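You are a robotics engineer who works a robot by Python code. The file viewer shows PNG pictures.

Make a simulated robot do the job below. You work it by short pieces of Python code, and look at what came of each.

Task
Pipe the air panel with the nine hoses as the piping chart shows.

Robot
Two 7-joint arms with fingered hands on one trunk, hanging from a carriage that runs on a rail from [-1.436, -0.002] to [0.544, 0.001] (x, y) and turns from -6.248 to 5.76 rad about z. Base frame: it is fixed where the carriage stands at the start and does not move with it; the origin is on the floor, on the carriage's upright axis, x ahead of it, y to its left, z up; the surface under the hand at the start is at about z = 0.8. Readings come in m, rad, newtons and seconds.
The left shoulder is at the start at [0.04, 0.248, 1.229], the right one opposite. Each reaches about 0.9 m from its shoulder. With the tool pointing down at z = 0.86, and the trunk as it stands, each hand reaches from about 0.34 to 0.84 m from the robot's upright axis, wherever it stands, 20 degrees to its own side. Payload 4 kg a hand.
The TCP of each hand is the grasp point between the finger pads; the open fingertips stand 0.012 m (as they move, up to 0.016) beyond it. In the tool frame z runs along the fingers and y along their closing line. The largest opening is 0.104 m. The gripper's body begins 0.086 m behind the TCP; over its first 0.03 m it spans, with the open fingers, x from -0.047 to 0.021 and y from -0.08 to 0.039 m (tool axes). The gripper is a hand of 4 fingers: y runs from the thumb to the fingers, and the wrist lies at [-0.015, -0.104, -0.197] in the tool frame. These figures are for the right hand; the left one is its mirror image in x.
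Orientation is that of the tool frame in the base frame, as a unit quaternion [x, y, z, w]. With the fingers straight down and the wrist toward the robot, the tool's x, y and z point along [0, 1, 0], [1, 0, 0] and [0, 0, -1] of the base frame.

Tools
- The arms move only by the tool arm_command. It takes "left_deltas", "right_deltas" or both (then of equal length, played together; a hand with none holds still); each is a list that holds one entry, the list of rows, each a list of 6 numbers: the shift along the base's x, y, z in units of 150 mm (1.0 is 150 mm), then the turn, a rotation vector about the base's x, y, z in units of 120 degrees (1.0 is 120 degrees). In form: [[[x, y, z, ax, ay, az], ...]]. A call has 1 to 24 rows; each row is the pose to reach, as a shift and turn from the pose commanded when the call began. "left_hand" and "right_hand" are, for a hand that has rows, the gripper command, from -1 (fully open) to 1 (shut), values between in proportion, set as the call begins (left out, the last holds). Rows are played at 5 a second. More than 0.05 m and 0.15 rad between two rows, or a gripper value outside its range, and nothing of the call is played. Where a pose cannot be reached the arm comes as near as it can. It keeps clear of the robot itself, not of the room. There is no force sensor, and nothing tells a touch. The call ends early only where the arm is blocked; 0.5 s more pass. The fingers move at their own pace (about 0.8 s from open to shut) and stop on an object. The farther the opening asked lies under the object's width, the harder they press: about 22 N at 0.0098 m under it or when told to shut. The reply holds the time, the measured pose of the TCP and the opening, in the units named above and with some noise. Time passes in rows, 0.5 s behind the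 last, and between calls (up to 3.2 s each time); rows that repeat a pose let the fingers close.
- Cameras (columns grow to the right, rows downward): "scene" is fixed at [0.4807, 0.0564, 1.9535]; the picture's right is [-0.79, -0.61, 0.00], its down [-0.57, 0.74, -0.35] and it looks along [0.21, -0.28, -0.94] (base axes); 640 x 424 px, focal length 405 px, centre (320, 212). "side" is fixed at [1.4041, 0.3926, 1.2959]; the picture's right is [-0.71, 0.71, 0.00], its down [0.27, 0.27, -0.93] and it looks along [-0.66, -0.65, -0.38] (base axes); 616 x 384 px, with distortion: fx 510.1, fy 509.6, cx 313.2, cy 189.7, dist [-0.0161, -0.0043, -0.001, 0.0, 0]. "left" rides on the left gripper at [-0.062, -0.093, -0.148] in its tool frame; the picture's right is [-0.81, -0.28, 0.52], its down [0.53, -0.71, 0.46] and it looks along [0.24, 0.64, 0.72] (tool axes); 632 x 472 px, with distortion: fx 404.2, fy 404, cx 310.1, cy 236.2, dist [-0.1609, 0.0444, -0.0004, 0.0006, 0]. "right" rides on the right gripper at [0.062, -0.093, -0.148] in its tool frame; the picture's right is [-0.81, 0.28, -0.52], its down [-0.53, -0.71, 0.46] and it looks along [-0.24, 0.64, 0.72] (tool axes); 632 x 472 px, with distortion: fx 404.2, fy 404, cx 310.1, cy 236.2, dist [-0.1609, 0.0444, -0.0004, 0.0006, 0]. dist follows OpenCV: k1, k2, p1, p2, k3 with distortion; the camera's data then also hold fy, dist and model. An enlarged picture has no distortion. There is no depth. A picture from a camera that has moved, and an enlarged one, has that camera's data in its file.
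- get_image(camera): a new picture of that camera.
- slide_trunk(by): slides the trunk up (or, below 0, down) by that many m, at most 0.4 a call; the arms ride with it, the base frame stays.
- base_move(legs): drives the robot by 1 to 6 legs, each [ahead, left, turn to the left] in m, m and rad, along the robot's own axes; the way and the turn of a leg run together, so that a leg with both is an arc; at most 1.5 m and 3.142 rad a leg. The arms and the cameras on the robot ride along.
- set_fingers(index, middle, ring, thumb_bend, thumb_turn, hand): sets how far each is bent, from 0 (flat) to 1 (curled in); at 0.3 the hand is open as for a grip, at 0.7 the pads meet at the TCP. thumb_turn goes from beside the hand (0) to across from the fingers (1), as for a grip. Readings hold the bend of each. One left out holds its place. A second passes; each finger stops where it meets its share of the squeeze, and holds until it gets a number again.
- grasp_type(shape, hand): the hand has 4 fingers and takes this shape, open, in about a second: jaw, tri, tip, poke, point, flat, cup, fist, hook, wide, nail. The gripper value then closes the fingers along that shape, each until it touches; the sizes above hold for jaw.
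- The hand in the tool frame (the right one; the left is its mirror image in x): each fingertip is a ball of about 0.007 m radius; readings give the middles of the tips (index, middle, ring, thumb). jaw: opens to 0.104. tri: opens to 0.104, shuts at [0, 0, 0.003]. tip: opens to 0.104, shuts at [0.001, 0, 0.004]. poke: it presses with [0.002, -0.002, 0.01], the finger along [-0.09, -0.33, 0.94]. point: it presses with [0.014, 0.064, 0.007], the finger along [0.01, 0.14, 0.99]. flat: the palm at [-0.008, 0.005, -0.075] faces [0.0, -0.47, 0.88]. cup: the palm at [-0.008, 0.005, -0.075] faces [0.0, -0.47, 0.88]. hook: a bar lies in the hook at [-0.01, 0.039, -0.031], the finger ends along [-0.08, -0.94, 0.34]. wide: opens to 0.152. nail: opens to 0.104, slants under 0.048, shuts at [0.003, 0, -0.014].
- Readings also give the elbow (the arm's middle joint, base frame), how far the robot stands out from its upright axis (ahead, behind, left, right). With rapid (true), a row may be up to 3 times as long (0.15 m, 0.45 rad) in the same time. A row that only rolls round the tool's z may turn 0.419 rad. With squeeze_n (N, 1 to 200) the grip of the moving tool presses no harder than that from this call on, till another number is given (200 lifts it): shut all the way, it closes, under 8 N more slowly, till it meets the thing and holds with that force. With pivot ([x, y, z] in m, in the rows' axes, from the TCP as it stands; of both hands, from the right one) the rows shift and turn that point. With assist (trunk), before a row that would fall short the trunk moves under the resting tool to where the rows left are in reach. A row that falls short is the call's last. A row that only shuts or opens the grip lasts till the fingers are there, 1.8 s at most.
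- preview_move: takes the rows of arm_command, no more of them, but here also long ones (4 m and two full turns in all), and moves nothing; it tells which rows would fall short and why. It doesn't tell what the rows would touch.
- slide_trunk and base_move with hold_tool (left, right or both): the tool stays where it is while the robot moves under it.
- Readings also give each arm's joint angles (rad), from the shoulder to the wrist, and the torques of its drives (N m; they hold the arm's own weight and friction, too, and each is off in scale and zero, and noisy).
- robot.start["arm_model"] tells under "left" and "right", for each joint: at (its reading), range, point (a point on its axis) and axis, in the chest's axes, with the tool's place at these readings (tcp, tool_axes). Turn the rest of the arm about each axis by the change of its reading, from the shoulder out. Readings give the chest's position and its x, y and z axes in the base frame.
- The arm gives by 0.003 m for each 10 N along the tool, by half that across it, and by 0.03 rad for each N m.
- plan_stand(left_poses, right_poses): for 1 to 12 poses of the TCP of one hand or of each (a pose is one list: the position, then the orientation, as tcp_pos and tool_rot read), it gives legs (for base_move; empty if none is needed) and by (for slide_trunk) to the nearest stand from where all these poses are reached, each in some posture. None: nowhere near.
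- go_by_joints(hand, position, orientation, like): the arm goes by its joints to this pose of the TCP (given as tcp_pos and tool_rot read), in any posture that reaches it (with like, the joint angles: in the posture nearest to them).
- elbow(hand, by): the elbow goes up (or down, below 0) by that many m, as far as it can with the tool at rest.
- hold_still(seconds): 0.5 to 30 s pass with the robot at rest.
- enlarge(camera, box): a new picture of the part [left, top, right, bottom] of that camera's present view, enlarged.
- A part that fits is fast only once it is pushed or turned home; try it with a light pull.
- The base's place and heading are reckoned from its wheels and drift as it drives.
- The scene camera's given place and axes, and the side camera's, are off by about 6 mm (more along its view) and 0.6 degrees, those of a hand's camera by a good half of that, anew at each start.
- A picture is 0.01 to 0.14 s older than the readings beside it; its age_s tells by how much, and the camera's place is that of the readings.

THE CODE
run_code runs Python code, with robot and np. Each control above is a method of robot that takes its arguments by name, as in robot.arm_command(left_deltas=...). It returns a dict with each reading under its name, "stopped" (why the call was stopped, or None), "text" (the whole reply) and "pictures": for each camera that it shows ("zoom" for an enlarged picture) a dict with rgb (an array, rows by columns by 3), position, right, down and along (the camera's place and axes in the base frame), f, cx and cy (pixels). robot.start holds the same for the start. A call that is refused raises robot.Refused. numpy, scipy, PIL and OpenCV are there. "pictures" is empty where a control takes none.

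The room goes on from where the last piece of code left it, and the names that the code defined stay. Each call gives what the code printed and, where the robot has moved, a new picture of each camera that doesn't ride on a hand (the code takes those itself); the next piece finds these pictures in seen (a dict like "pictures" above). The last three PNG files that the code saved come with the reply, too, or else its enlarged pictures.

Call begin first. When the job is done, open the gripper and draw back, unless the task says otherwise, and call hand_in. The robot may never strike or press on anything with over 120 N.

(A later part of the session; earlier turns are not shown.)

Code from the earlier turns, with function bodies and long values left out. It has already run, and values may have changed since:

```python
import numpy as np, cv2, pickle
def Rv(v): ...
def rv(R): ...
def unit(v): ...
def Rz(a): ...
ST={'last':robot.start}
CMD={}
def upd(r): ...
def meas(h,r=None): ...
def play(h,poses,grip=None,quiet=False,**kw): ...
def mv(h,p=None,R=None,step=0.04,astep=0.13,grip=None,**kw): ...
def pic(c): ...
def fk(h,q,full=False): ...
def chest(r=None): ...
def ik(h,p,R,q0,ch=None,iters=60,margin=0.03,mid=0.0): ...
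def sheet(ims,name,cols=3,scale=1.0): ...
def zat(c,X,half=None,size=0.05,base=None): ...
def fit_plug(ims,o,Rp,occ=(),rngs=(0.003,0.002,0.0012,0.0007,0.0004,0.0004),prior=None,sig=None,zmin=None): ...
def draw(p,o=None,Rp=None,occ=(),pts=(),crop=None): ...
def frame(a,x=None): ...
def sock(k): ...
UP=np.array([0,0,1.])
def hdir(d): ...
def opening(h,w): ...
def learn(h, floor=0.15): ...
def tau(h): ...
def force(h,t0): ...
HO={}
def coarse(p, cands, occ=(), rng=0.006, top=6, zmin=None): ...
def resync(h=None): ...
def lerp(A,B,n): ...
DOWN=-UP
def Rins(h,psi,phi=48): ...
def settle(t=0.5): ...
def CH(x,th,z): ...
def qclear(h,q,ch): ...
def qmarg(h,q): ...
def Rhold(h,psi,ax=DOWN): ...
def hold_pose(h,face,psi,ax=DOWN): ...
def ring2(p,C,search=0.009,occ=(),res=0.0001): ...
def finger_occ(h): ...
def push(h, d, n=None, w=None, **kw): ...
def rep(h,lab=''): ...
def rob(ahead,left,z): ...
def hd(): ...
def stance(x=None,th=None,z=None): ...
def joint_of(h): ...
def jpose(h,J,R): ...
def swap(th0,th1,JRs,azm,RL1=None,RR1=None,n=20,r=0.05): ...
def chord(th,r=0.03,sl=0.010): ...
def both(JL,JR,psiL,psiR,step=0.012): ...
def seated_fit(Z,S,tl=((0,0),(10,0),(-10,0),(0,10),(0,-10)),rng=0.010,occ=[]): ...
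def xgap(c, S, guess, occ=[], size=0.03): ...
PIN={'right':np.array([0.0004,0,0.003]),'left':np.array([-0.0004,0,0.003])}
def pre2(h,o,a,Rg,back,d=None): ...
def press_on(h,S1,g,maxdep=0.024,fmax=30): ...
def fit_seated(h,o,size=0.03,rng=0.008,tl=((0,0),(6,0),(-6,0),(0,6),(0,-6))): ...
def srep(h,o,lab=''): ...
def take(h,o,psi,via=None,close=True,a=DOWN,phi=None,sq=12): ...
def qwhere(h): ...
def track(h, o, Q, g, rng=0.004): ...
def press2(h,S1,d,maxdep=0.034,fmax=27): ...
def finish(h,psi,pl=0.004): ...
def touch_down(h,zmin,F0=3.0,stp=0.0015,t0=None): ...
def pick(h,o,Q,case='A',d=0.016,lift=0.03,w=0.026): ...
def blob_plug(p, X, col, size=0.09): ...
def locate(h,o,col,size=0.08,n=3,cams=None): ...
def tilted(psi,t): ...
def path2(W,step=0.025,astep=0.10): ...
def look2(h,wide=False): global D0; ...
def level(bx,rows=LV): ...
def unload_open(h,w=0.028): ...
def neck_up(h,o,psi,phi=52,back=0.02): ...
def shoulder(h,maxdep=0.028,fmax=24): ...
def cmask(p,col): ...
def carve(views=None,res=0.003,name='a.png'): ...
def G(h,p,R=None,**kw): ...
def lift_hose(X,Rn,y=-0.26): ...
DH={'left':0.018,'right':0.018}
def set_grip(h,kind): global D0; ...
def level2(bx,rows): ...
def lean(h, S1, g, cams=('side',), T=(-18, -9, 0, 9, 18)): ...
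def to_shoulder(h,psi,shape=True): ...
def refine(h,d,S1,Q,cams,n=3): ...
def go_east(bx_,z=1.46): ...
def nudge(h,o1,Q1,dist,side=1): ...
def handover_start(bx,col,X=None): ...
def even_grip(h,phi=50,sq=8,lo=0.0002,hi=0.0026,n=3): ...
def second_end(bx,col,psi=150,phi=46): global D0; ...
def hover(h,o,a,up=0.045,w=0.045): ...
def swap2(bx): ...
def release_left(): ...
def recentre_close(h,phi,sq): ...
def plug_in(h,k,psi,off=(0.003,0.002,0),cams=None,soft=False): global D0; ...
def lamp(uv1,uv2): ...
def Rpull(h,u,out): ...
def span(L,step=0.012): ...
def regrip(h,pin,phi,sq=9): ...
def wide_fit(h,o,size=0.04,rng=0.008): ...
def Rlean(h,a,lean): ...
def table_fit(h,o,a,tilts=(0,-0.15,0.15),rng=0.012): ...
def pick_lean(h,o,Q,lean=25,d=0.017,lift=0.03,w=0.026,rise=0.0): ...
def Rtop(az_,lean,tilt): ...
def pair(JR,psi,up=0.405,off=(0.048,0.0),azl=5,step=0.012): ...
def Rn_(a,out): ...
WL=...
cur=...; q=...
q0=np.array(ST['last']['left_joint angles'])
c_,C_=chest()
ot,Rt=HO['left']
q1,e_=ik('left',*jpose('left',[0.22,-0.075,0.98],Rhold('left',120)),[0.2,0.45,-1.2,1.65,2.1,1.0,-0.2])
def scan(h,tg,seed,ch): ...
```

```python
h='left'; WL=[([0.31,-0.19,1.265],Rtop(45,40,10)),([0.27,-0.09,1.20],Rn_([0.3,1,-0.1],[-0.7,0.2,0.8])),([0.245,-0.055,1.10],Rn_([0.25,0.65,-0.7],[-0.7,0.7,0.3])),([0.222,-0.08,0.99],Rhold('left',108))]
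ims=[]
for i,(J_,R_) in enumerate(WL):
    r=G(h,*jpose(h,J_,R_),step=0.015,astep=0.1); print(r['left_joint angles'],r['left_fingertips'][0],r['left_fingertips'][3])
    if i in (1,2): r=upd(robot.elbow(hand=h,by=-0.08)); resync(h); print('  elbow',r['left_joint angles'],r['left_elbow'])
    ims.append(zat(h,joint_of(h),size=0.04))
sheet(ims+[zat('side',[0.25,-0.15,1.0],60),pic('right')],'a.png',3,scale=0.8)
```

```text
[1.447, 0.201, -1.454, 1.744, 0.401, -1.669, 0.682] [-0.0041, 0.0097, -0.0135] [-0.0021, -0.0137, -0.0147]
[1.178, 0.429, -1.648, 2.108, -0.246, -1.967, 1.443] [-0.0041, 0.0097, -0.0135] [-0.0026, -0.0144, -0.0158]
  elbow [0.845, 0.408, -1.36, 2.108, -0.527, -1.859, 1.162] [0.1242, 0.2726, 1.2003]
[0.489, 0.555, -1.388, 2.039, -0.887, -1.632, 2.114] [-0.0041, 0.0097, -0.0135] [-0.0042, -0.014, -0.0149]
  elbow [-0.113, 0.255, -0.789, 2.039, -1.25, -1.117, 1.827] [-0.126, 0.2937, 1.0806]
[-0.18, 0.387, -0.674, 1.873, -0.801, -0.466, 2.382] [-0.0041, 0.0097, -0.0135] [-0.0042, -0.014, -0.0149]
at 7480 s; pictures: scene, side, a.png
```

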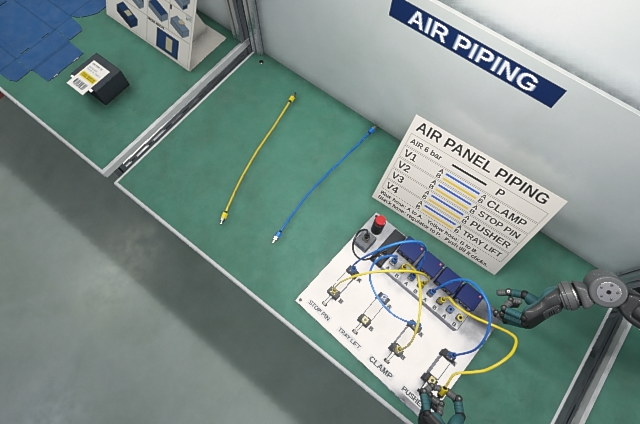

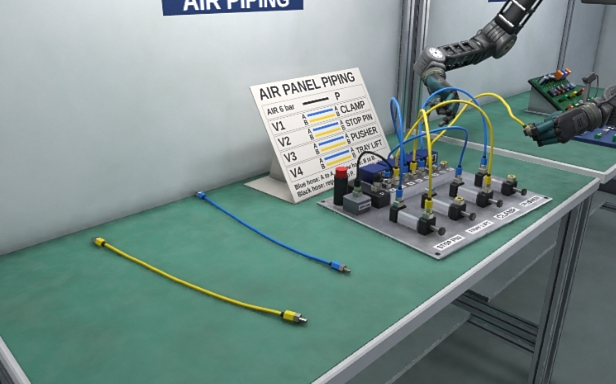

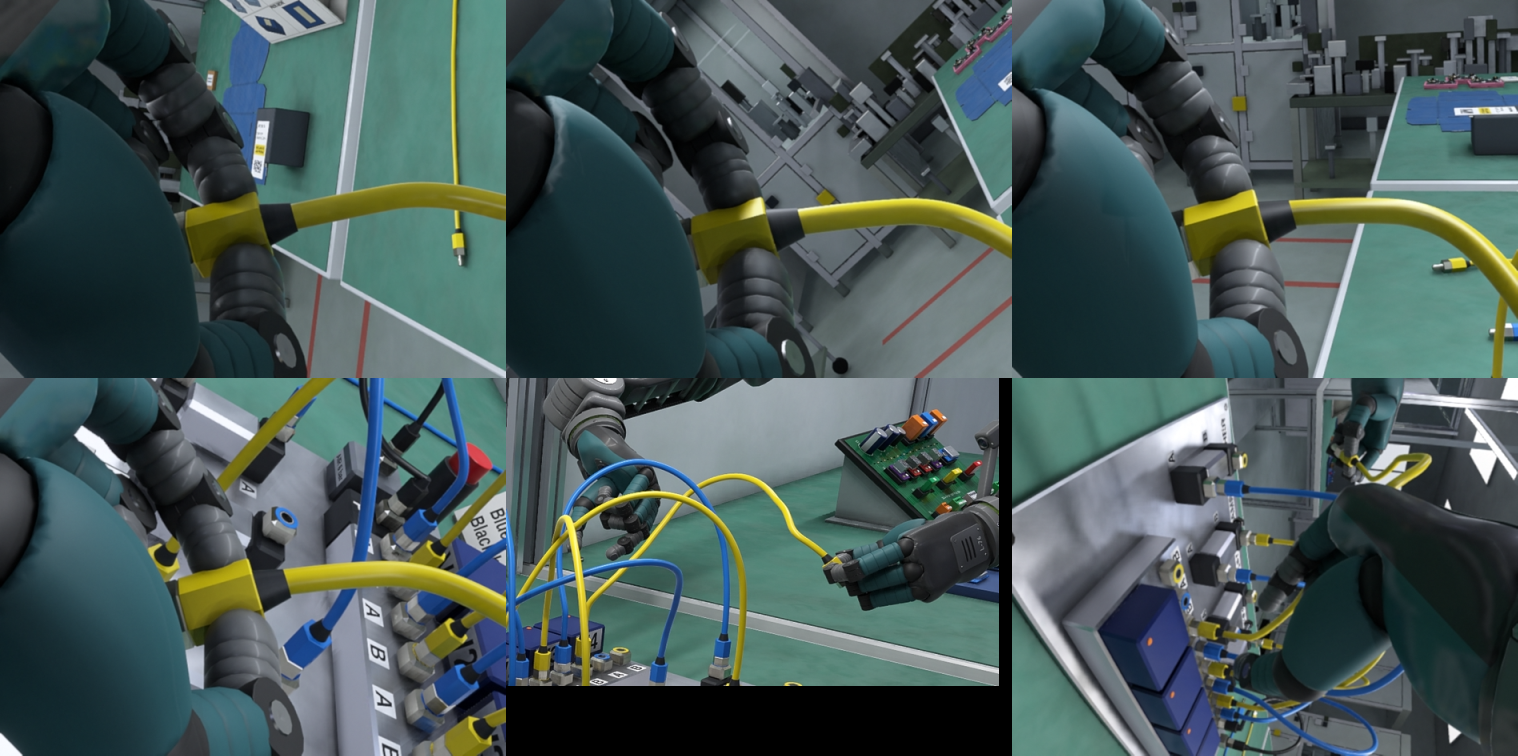

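```python
h='left'; x,R=CMD[h]; pin=x+R@PIN[h]; print(pin)
stance(None,None,1.37)
G('right',[0.19,-0.31,0.95],Rins('right',200,52),step=0.015); print(qwhere('right'))
r=G(h,sock('PB')+[0,-0.012,0.055]-R@PIN[h],R,step=0.01); settle(1); print(r['left_joint angles'])
x,R=CMD[h]; pin=x+R@PIN[h]
Zs=zat('side',pin+DOWN*0.02,size=0.04); Zr=zat('right',pin+DOWN*0.02,size=0.04); Zc=zat('scene',pin+DOWN*0.02,size=0.04)
sheet([Zs,Zr,Zc,pic('left')],'a.png',2)
```

```text
[ 0.222 -0.08   0.974]
stance [-0.2231, -0.0022, -0.242] 1.3695 [0.125, 0.067]
[(0.063, [-0.147, -0.447, 1.1], 0.055, 3), (0.07, [-0.031, -0.452, 1.092], 0.055, 4), (0.08, [-0.263, -0.443, 1.109], 0.06, 2)]
[-0.171, 0.229, -0.651, 1.695, -0.97, -0.38, 2.443]
at 7485 s; pictures: scene, side, a.png
```

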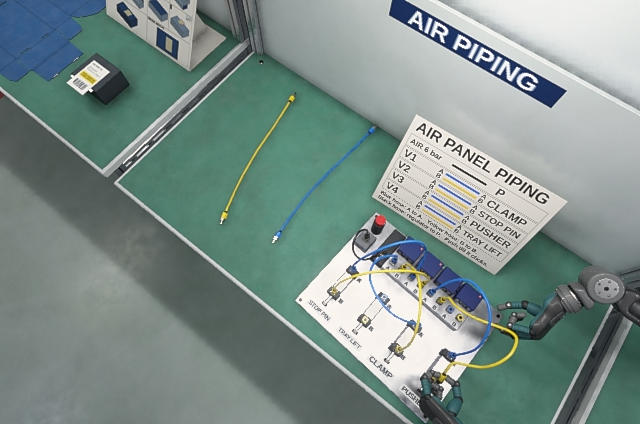

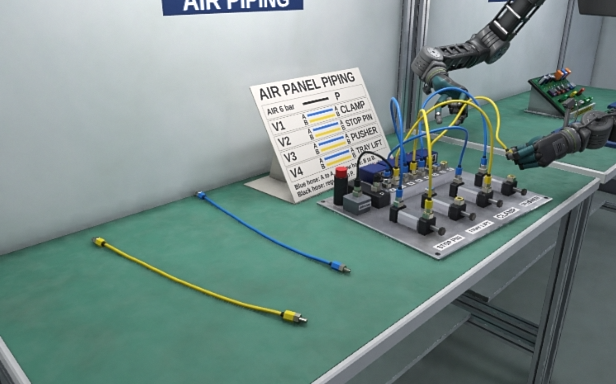

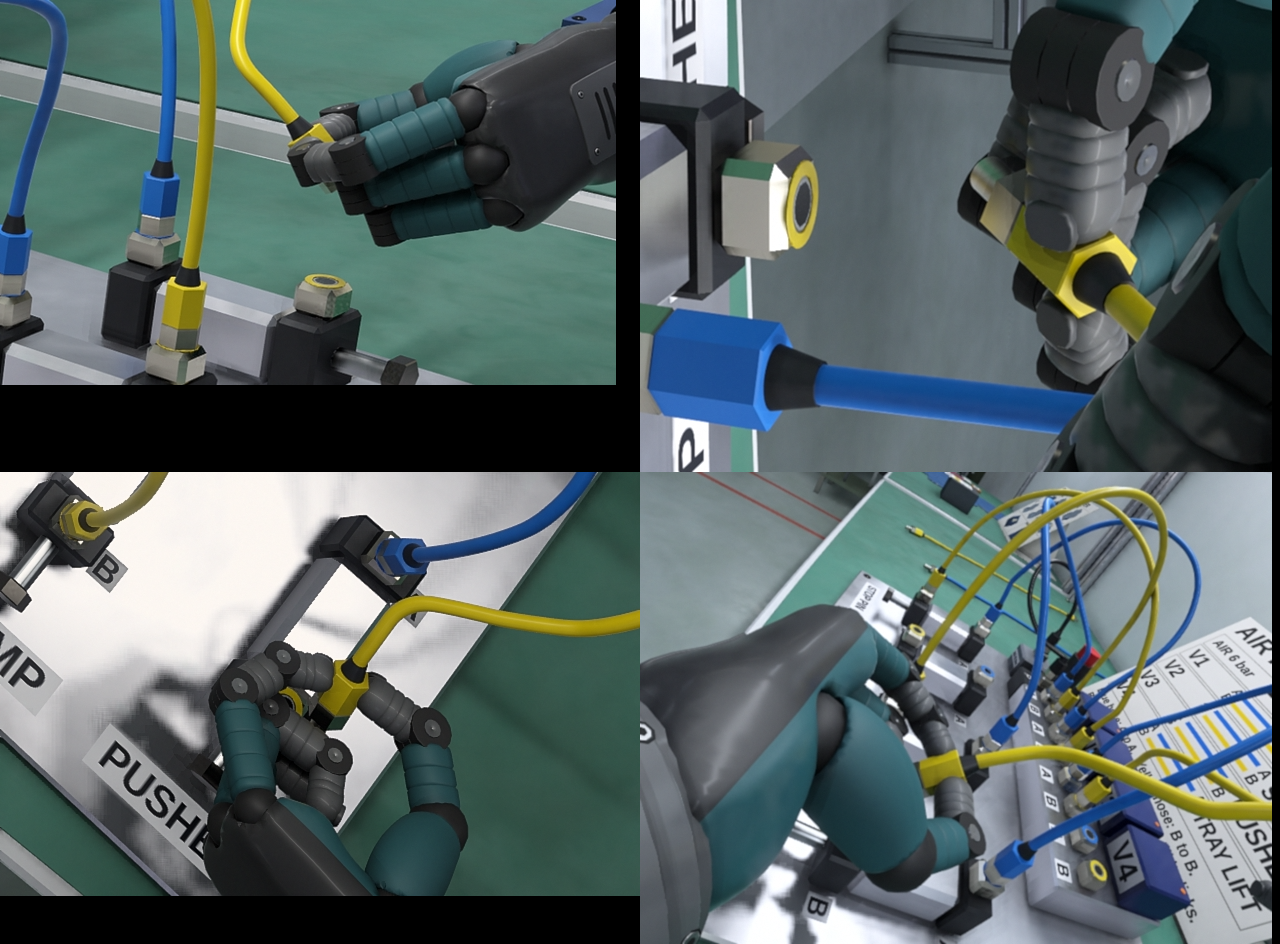

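```python
def nail_views(h,S0,a0,roll=None,cams=('side','right','scene'),size=0.035):
    x,R=CMD[h]; pin=meas(h)[0]+R@PIN[h]; out={}
    for c in cams:
        Z=zat(c,pin*0.5+S0*0.5,size=size); Sc,sc,k,_=ring2(Z,S0,0.010); sh=(Sc-S0) if sc>0.55 else np.zeros(3)
        oc=[(p_+sh,r_) for p_,r_ in finger_occ(h)]; C=[]
        for dt in (-8,0,8):
            a=Rv(R[:,1]*np.radians(dt))@a0
            for rl in (20,30,40): C.append((pin+sh+a*DH[h],frame(a,R[:,1])@Rz(rl)))
        F=[fit_plug([Z],o_,Q_,oc,rngs=(0.0015,0.001,0.0007,0.0005),sig=[0.002]*3+[0.12]*3) for s_,o_,Q_ in coarse(Z,C,oc,0.006,4)]
        if not F: continue
        o,Q,s=max(F,key=lambda r:r[2]); out[c]=(Z,Sc,sc,o,Q,s,draw(Z,o,Q,oc,pts=[Sc]))
        print(c,'ring',np.round((Sc-S0)*1000,1),round(sc,2),'tip-ring',np.round((o+Q[:,2]*0.012-Sc)*1000,1),'a',np.round(Q[:,2],2),round(s,2),'pin off',np.round((o-Q[:,2]*DH[h]-pin)*1000,1))
    return out
a0=unit(DOWN*np.cos(np.radians(42))+hdir(108)*np.sin(np.radians(42)))
V=nail_views('left',sock('PB'),a0)
sheet([v[6] for v in V.values()],'a.png',3,scale=0.85)
```

```text
side ring [0.1 0.3 0. ] 0.73 tip-ring [-5.1 -2.3 36.7] a [-0.23  0.5  -0.84] 0.29 pin off [ 2.2 -3.6  6.1]
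right ring [4.9 6.2 0. ] 0.97 tip-ring [-8.4  5.7 32.3] a [-0.2   0.66 -0.72] 0.69 pin off [ 2.7  5.5 -1.6]
scene ring [-0.2 -0.1  0. ] 0.53 tip-ring [-8.3  5.8 30.8] a [-0.17  0.66 -0.74] 0.64 pin off [-3.1 -0.6 -2.8]
at 7485 s; pictures: a.png
```

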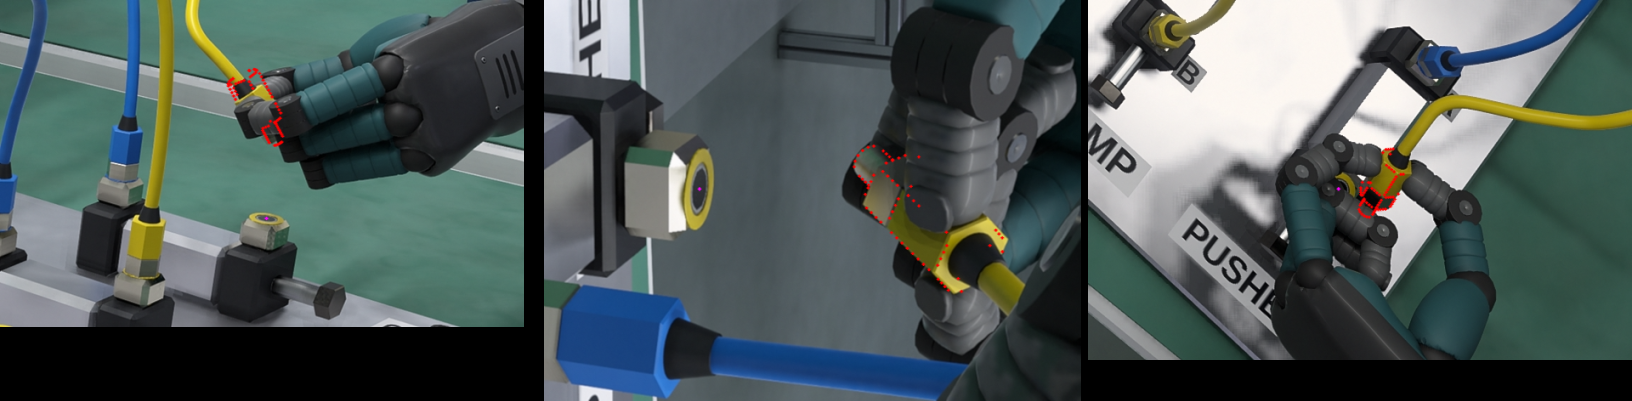

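```python
def fuse(V,mins=0.45):
    A=np.zeros((3,3)); b=np.zeros(3); Aa=np.zeros((3,3)); aa=[]
    for c,(Z,Sc,sc,o,Q,s,im) in V.items():
        if s<mins or sc<0.45: continue
        T=o+Q[:,2]*0.012; u=unit(T-Z['position']); w=1.0 if c in('right','left') else 0.4; M=(np.eye(3)-np.outer(u,u)*0.93)*w; A+=M; b+=M@(T-Sc); aa.append(Q[:,2]*w)
    d=np.linalg.solve(A,b); a=unit(np.sum(aa,0)); print(' fused',np.round(d*1000,1),'a',np.round(a,2),'tilt',round(np.degrees(np.arccos(-a[2])))); return d,a
h='left'; d,a=fuse(V)
mv(h,CMD[h][0]-d+[0,0.0005,0.010],step=0.006); settle(0.8); learn(h); t0=tau(h)
V=nail_views(h,sock('PB'),a); d,a=fuse(V)
sheet([v[6] for v in V.values()],'a.png',3,scale=0.85)
```

```text
fused [-8.2  6.  32.2] a [-0.19  0.66 -0.73] tilt 43
side ring [0.2 0.1 0. ] 0.4 tip-ring [ 1.6  0.3 10.3] a [-0.25  0.63 -0.74] 0.28 pin off [-0.2  0.8 -0.3]
right ring [4.8 6.3 0. ] 0.87 tip-ring [ 0.6 -0.3  9.8] a [-0.19  0.66 -0.72] 0.7 pin off [ 1.8  5.3 -1.2]
scene ring [-10.3  -0.4   0. ] 0.39 tip-ring [11.   1.   9.9] a [-0.17  0.67 -0.73] 0.61 pin off [-3.6 -0.2 -1. ]
 fused [ 0.6 -0.3  9.8] a [-0.19  0.66 -0.72] tilt 44
at 7487 s; pictures: scene, side, a.png
```

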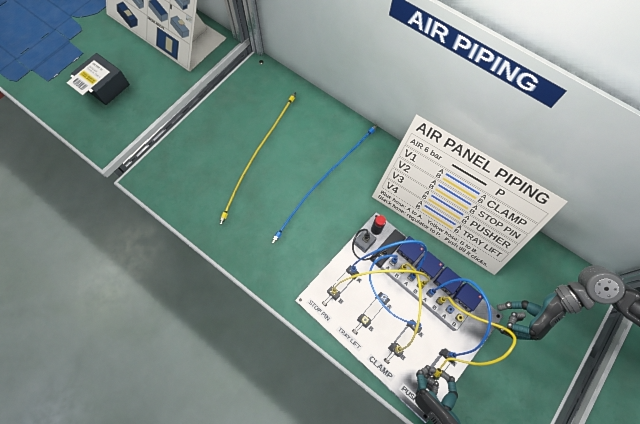

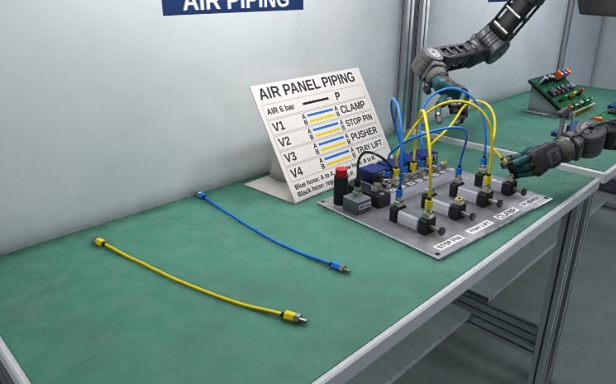

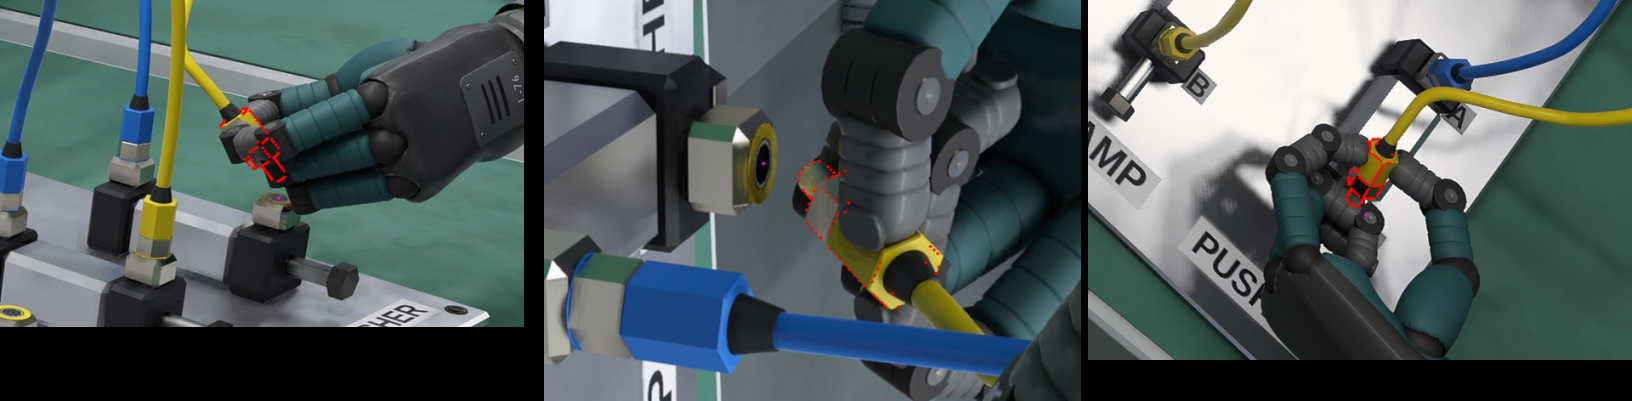

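```python
h='left'; ims=[]
def nv(a,cams=('right',)):
    V=nail_views(h,sock('PB'),a,cams=cams,size=0.03); v=V['right']; ims.append(v[6]); return v[3]+v[4][:,2]*0.012-v[1],v[4][:,2],v[5]
push(h,[-0.0004,0.0008,-0.006],n=3); settle(0.4); t0=tau(h)
for i in range(4):
    push(h,DOWN*0.0018,n=2); settle(0.2); F=force(h,t0); d,a,s=nv(a); print(' F',np.round(F,1))
    if F[2]>3.5 or d[2]<0.0003: break
sheet(ims[-3:]+[zat('side',sock('PB')+UP*0.01,size=0.035)],'a.png',2,scale=0.9)
```

```text
right ring [4.9 6.4 0. ] 0.76 tip-ring [-0.3  0.5  2.1] a [-0.2   0.66 -0.72] 0.64 pin off [ 2.9  4.7 -0.8]
 F [ 1.2 -0.9 -1.4]
right ring [4.7 5.9 0. ] 0.66 tip-ring [-1.  -1.2  1.4] a [-0.18  0.67 -0.72] 0.66 pin off [ 1.2  3.  -0.1]
 F [0.5 0.7 0.6]
right ring [4.8 5.9 0. ] 0.53 tip-ring [-2.2 -4.4  1.1] a [-0.16  0.69 -0.7 ] 0.66 pin off [-0.9 -0.6  1.8]
 F [-0.8  1.   2.3]
right ring [ 2.  -7.4  0. ] 0.44 tip-ring [ 0.4 10.9  0.7] a [-0.18  0.73 -0.66] 0.63 pin off [-0.2  0.3  1.5]
 F [-0.9  0.9  2.7]
at 7493 s; pictures: scene, side, a.png
```

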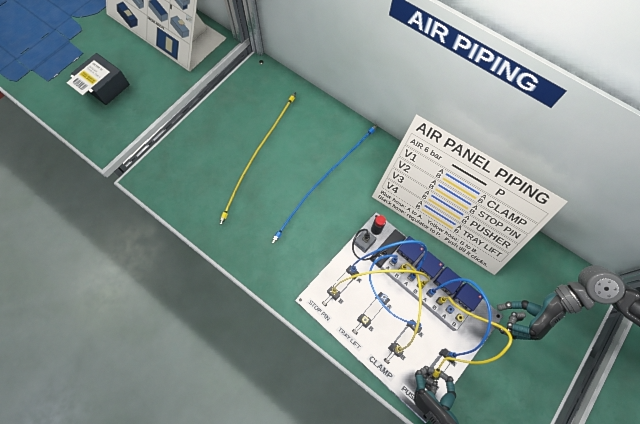

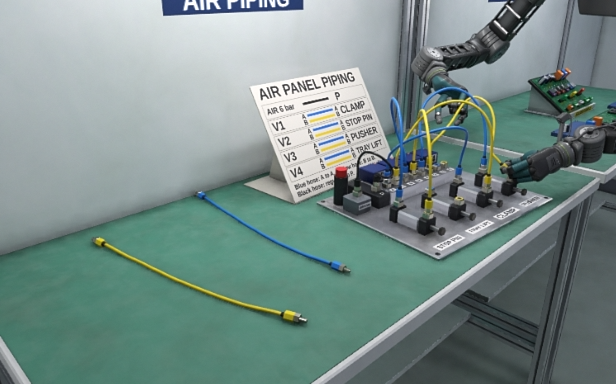

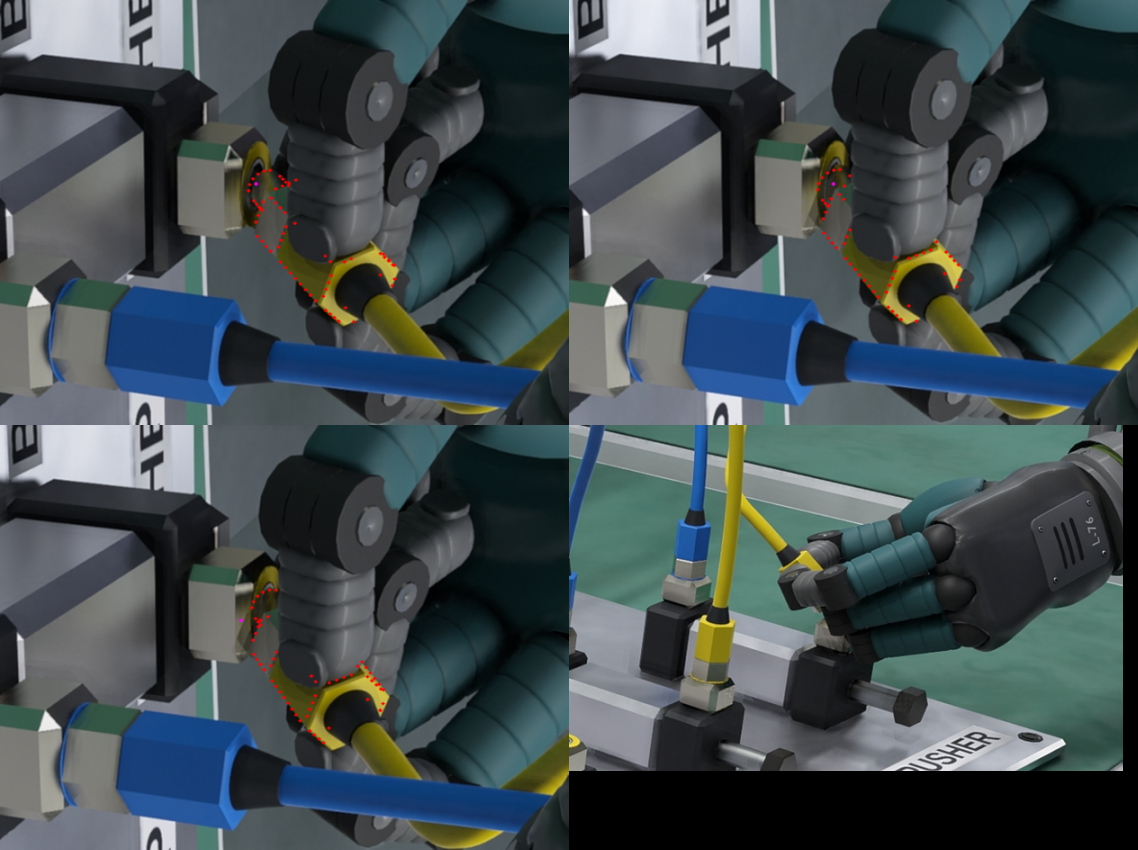

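```python
ScR=sock('PB')+[0.0048,0.0062,0]
def nv2(a,span=(-10,-5,0,5)):
    x,R=CMD[h]; pin=meas(h)[0]+R@PIN[h]; Z=zat('right',pin*0.5+sock('PB')*0.5,size=0.03); sh=np.array([0.002,0.004,-0.001]); oc=[(p_+sh,r_) for p_,r_ in finger_occ(h)]; C=[]
    axr=unit(np.cross(a+[0,1e-3,0],DOWN)) if np.hypot(*a[:2])>0.1 else -R[:,1]
    for dt in span:
        a_=Rv(axr*np.radians(-dt))@a
        for rl in (22,30,38): C.append((pin+sh+a_*DH[h],frame(a_,R[:,1])@Rz(rl)))
    F=[fit_plug([Z],o_,Q_,oc,rngs=(0.0015,0.001,0.0007,0.0005),sig=[0.0015]*3+[0.12]*3,zmin=ScR[2]+0.001) for s_,o_,Q_ in coarse(Z,C,oc,0.004,4)]
    o,Q,s=max(F,key=lambda r:r[2]); ims.append(draw(Z,o,Q,oc,pts=[ScR])); d=o+Q[:,2]*0.012-ScR
    print(' tip-ring',np.round(d*1000,1),'a',np.round(Q[:,2],2),'tilt',round(np.degrees(np.arccos(-Q[2,2]))),round(s,2),'F',np.round(force(h,t0),1)); return d,Q[:,2],s,o,Q
ims=[]; a=unit([-0.18,0.73,-0.66]); u_=unit(a*[1,1,0]); L=0.029; th=49; tipc=CMD[h][0]+a*L
for th2 in (41,33,25):
    a2=u_*np.sin(np.radians(th2))+DOWN*np.cos(np.radians(th2)); L-=0.0003
    push(h,tipc-a2*L-CMD[h][0],n=3); d,a,s,o,Q=nv2(a2,span=(-5,0,5,10,18))
sheet(ims[-3:]+[zat('side',sock('PB')+UP*0.01,size=0.035)],'a.png',2,scale=0.9)
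```

```text
tip-ring [-1.9 -1.2 -0.5] a [-0.19  0.65 -0.74] tilt 43 0.78 F [ 1.2 -1.1  1.4]
 tip-ring [-2.   2.   1.1] a [-0.2   0.59 -0.78] tilt 39 0.74 F [-2.7  2.4  5.6]
 tip-ring [-2.3  2.   1.5] a [-0.17  0.53 -0.83] tilt 34 0.72 F [ 2.  -2.9  2.7]
at 7496 s; pictures: scene, side, a.png
```

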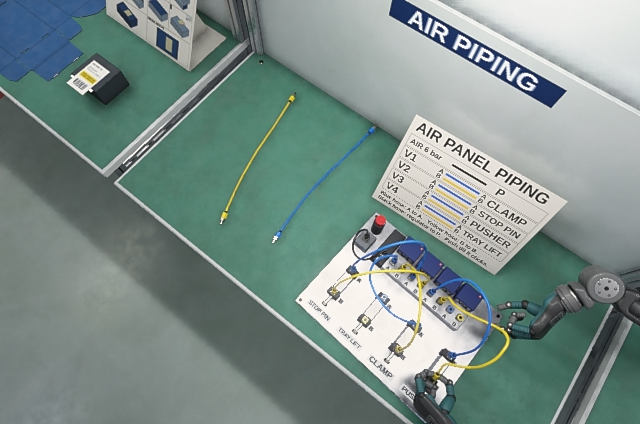

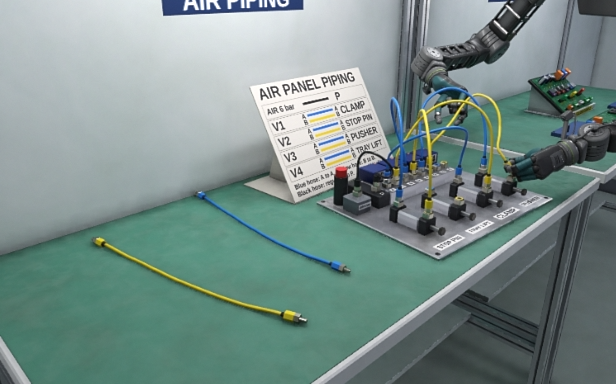

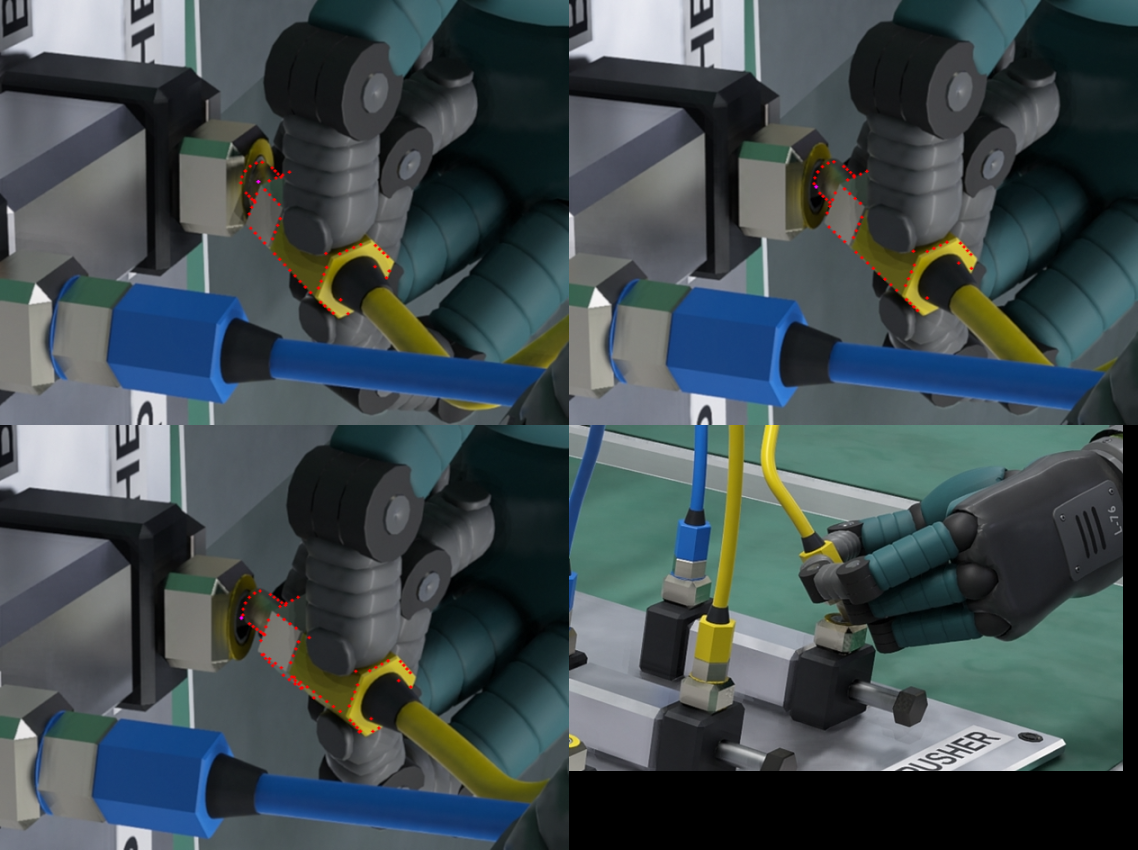

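```python
ims=[]
for i in range(5):
    th=np.degrees(np.arccos(-a[2])); 
    if th<7: break
    th2=max(th-8,0); u_=unit(a*[1,1,0]); a2=u_*np.sin(np.radians(th2))+DOWN*np.cos(np.radians(th2)); F=force(h,t0)
    dz=0.0012 if F[2]<4 else 0.0003 if F[2]<7 else -0.0005
    push(h,(a-a2)*0.029+DOWN*dz+np.array([0.0004,0,0])*(d[0]<-0.001),n=3); d,a,s,o,Q=nv2(a2,span=(-5,0,5,10))
    if s<0.5 or np.hypot(*d[:2])>0.006: break
sheet(ims[-5:]+[zat('side',sock('PB')+UP*0.01,size=0.035)],'a.png',3,scale=0.85)
```

```text
tip-ring [-7.1 10.2  1.6] a [-0.25  0.6  -0.76] tilt 40 0.67 F [0.8 0.2 0.2]
at 7497 s; pictures: scene, side, a.png
```

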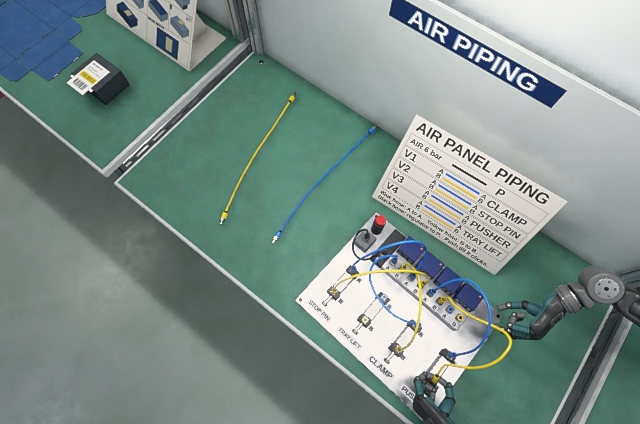

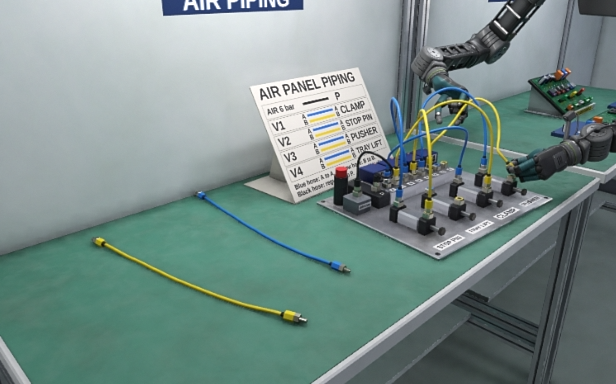

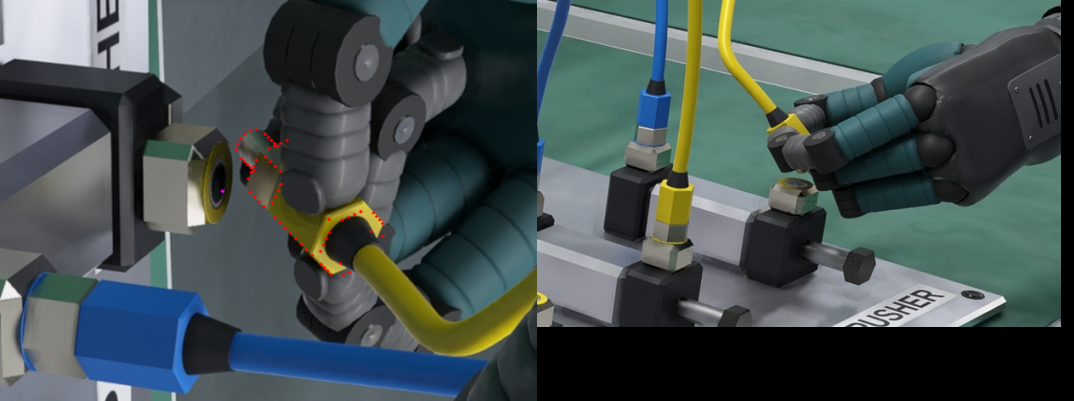

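```python
ims=[]
push(h,UP*0.004,n=2); push(h,-d*[1,1,0]+[0.0003,-0.0005,0],n=4); settle(0.5); t0=tau(h); d,a,s,o,Q=nv2(a)
push(h,-d*[1,1,0]*0.8+[0,-0.0005,0]+DOWN*(d[2]+0.0015),n=4); d,a,s,o,Q=nv2(a)
push(h,DOWN*0.0015,n=2); d,a,s,o,Q=nv2(a)
th=np.arccos(-a[2]); zref=CMD[h][0][2]-0.029*np.cos(th); u_=unit(a*[1,1,0])
for i in range(6):
    thn=th-np.radians(1.5)
    push(h,u_*0.002+UP*(zref+0.029*np.cos(thn)-0.0002*i-CMD[h][0][2]),n=2); d,a,s,o,Q=nv2(a,span=(-8,-4,0,4)); th=np.arccos(-a[2])
    if s<0.5 or np.hypot(*d[:2])>0.005 or force(h,t0)[2]>12: break
sheet(ims[-5:]+[zat('side',sock('PB')+UP*0.01,size=0.035)],'a.png',3,scale=0.85)
```

```text
tip-ring [-0.4 -1.6  6.7] a [-0.24  0.61 -0.76] tilt 41 0.69 F [-0. -0. -0.]
 tip-ring [0.8 1.9 1.8] a [-0.22  0.7  -0.68] tilt 47 0.72 F [-3.7  2.5  6.2]
 tip-ring [ 6.6  1.4 -5.2] a [-0.13  0.6  -0.79] tilt 38 0.6 F [-0.9  3.7  3.5]
 tip-ring [ 7.8  3.  -1.7] a [-0.09  0.67 -0.73] tilt 43 0.48 F [0.3 1.3 1.8]
at 7503 s; pictures: scene, side, a.png
```

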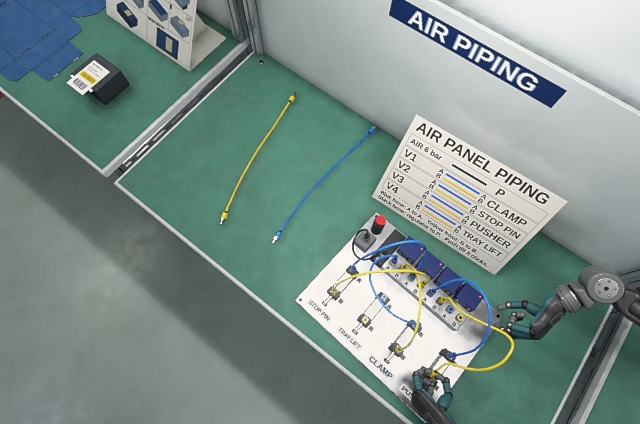

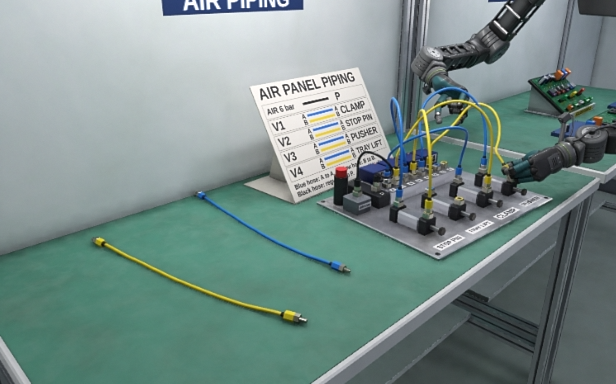

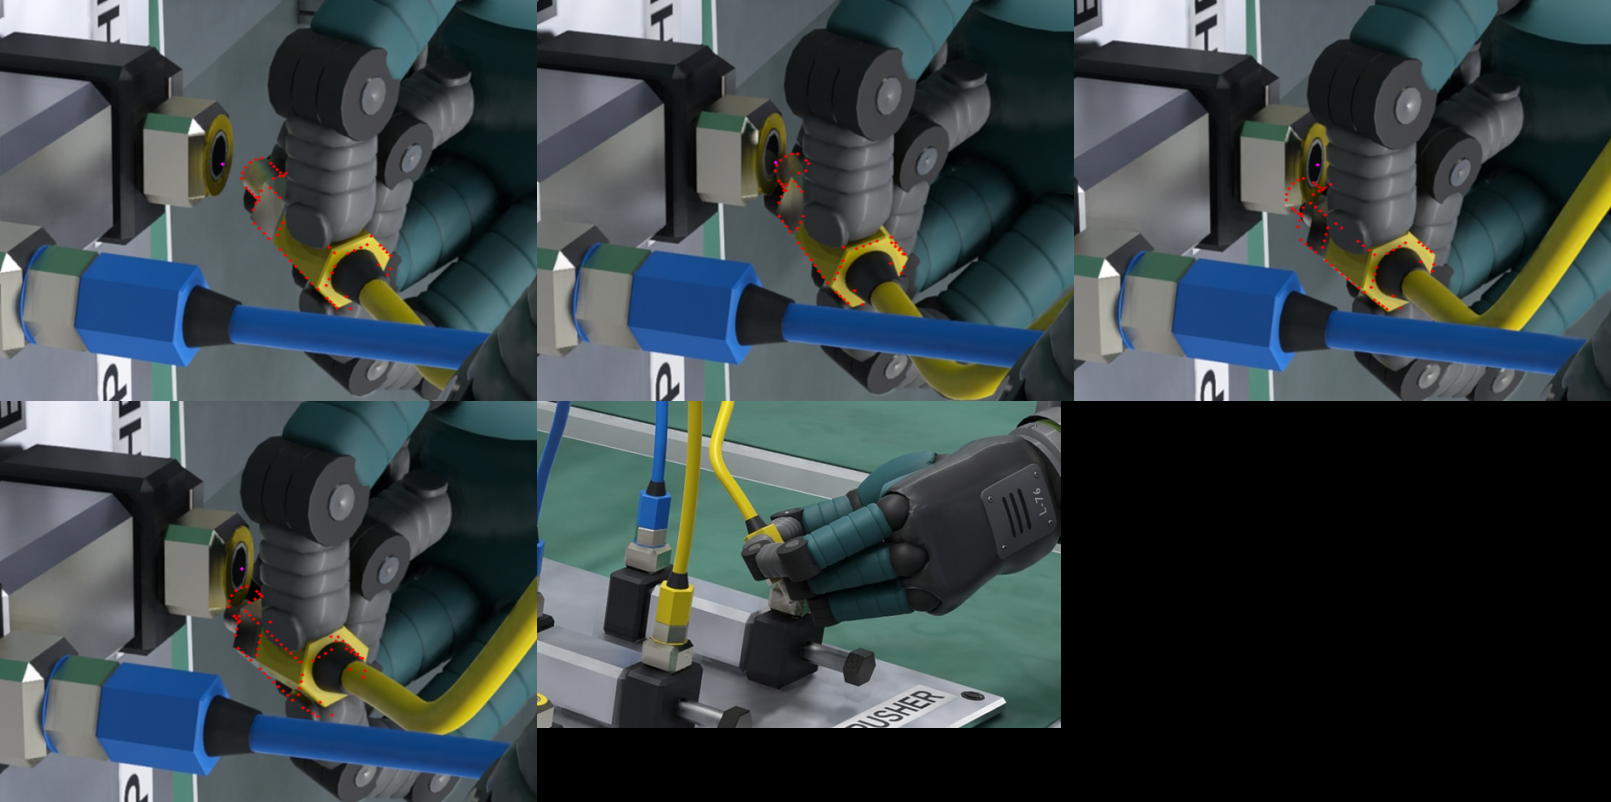

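```python
h='left'; mv(h,CMD[h][0]+UP*0.025,step=0.005)
print({k:v for k,v in ST['last'].items() if 'left' in k and 'joint' not in k and 'torq' not in k})
G('right',[0.17,-0.33,0.95],step=0.015)
r=upd(robot.grasp_type(shape='nail',hand='right')); r=play('right',[CMD['right']]*5,grip=opening('right',0.008)); print(r['right_fingertips'],[ (k,v) for k,v in r.items() if 'right' in k and 'bend' in k or 'right_fingers'==k])
ims=[]
for m in (0.95,0.9,0.85,0.8,0.75):
    r=upd(robot.set_fingers(hand='right',middle=m)); print(m,r['right_fingertips'])
    if m in (0.9,0.8): ims.append(zat('scene',CMD['right'][0]+UP*0.02,32))
V=nail_views(h,sock('PB'),unit([-0.19,0.66,-0.73]),cams=('right','scene'))
sheet(ims+[v[6] for v in V.values()],'a.png',2,scale=0.9)
```

```text
{'left_tcp_pos': [0.2368, -0.1241, 0.8922], 'left_tool_rot': [0.493, 0.678, -0.321, 0.441], 'left_opening': 0.008, 'left_shape': 'nail', 'left_bend': [0.75, 1.0, 1.0, 0.5, 1.0], 'left_fingertips': [[-0.0035, 0.0097, -0.0135], [0.0086, -0.0017, -0.059], [0.0247, -0.0035, -0.0663], [-0.0039, -0.0139, -0.0153]], 'left_elbow': [-0.1325, 0.2863, 1.0487], 'trunk travel left (down, up)': [-0.492, 0.271]}
[[0.0028, 0.0123, -0.0128], [-0.0088, -0.0042, -0.0473], [-0.025, -0.0072, -0.055], [0.0034, -0.012, -0.0149]] [('right_bend', [0.74, 0.93, 0.95, 0.5, 1.0])]
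0.95 [[0.0028, 0.0123, -0.0128], [-0.01, -0.012, -0.0487], [-0.025, -0.0072, -0.055], [0.0034, -0.012, -0.0149]]
0.9 [[0.0028, 0.0123, -0.0128], [-0.0099, -0.014, -0.04], [-0.025, -0.0072, -0.055], [0.0034, -0.012, -0.0149]]
0.85 [[0.0028, 0.0123, -0.0128], [-0.0107, -0.0144, -0.0292], [-0.025, -0.0072, -0.055], [0.0034, -0.012, -0.0149]]
0.8 [[0.0028, 0.0123, -0.0128], [-0.0087, -0.0118, -0.0183], [-0.025, -0.0072, -0.055], [0.0034, -0.012, -0.0149]]
0.75 [[0.0028, 0.0123, -0.0128], [-0.0104, -0.0033, -0.005], [-0.025, -0.0072, -0.055], [0.0024, -0.0116, -0.0158]]
right ring [4.1 5.7 0. ] 0.87 tip-ring [ 4.8  4.8 21.9] a [-0.15  0.66 -0.74] 0.77 pin off [ 1.7  5.3 -1.7]
scene ring [-10.2   2.9   0. ] 0.41 tip-ring [15.9  3.8 20.4] a [-0.11  0.66 -0.74] 0.57 pin off [-2.6  1.4 -3.1]
at 7513 s; pictures: scene, side, a.png
```

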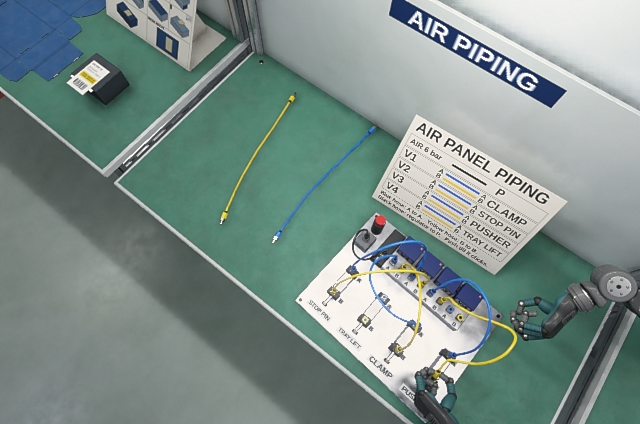

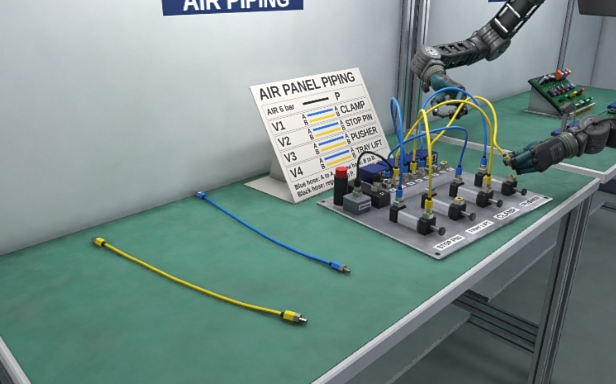

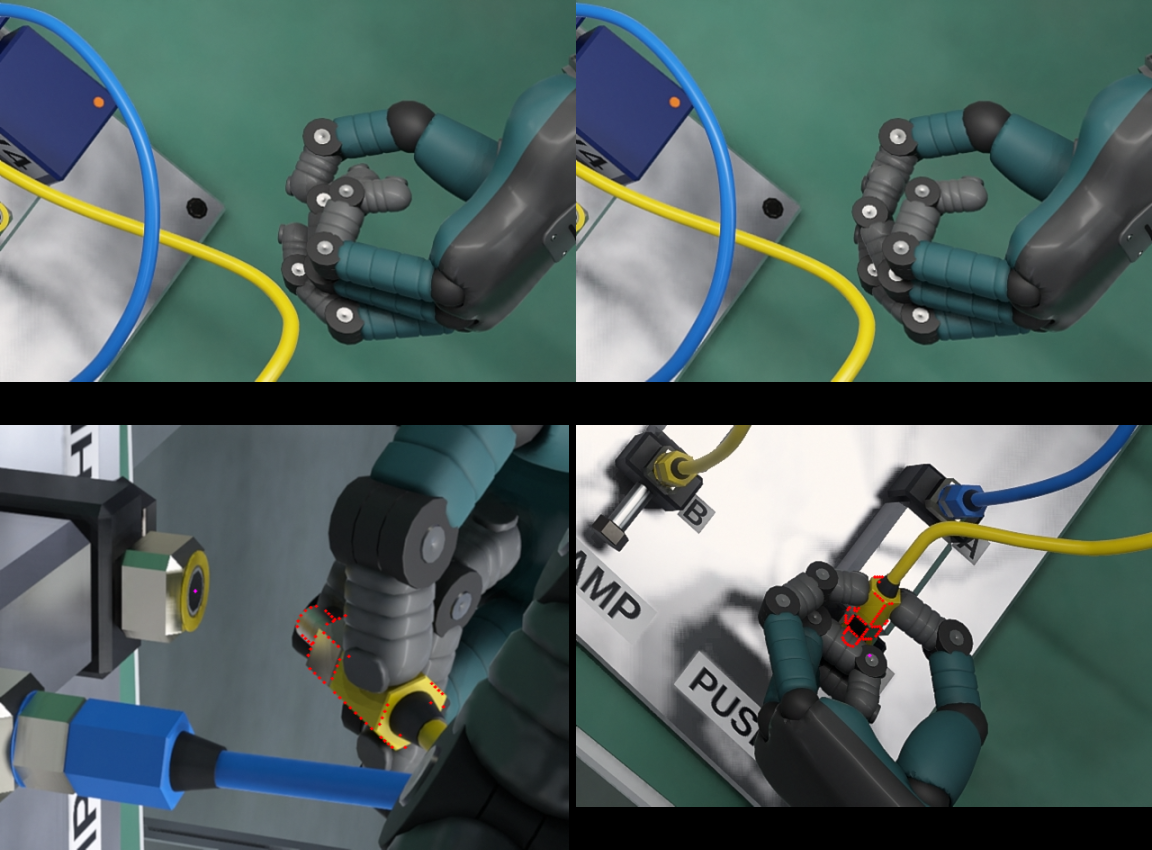

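```python
h='left'; ims=[]; mv(h,CMD[h][0]+UP*0.012,step=0.005); a=unit([-0.15,0.66,-0.74])
for m in (0.93,0.90,0.875):
    r=upd(robot.set_fingers(hand=h,middle=m)); print(m,r['left_fingertips'],r['left_bend'])
    d,a,s,o,Q=nv2(a,span=(-20,-12,-5,0))
    if s<0.45: break
sheet(ims+[zat('side',sock('PB')+UP*0.04,size=0.04)],'a.png',2,scale=0.9)
```

```text
0.93 [[-0.0035, 0.0097, -0.0135], [0.0089, -0.0071, -0.0516], [0.0247, -0.0035, -0.0663], [-0.0027, -0.0135, -0.0149]] [0.75, 0.97, 1.0, 0.5, 1.0]
 tip-ring [ 3.7  3.7 33.8] a [-0.16  0.64 -0.75] tilt 41 0.52 F [-1.4  0.7  0.2]
0.9 [[-0.0035, 0.0097, -0.0135], [0.0085, -0.0089, -0.0411], [0.0247, -0.0035, -0.0663], [-0.0027, -0.0135, -0.0149]] [0.74, 0.9, 1.0, 0.5, 1.0]
 tip-ring [ 4.6 -7.4 28.1] a [-0.14  0.29 -0.95] tilt 19 0.54 F [-1.7  0.   0.5]
0.875 [[-0.0038, 0.0091, -0.0146], [0.0092, -0.0088, -0.0317], [0.0247, -0.0035, -0.0663], [-0.0041, -0.013, -0.0143]] [0.75, 0.86, 1.0, 0.5, 1.0]
 tip-ring [  3.2 -10.5  27.8] a [-0.14  0.2  -0.97] tilt 14 0.59 F [-0.9  0.4  0.3]
at 7518 s; pictures: scene, side, a.png
```

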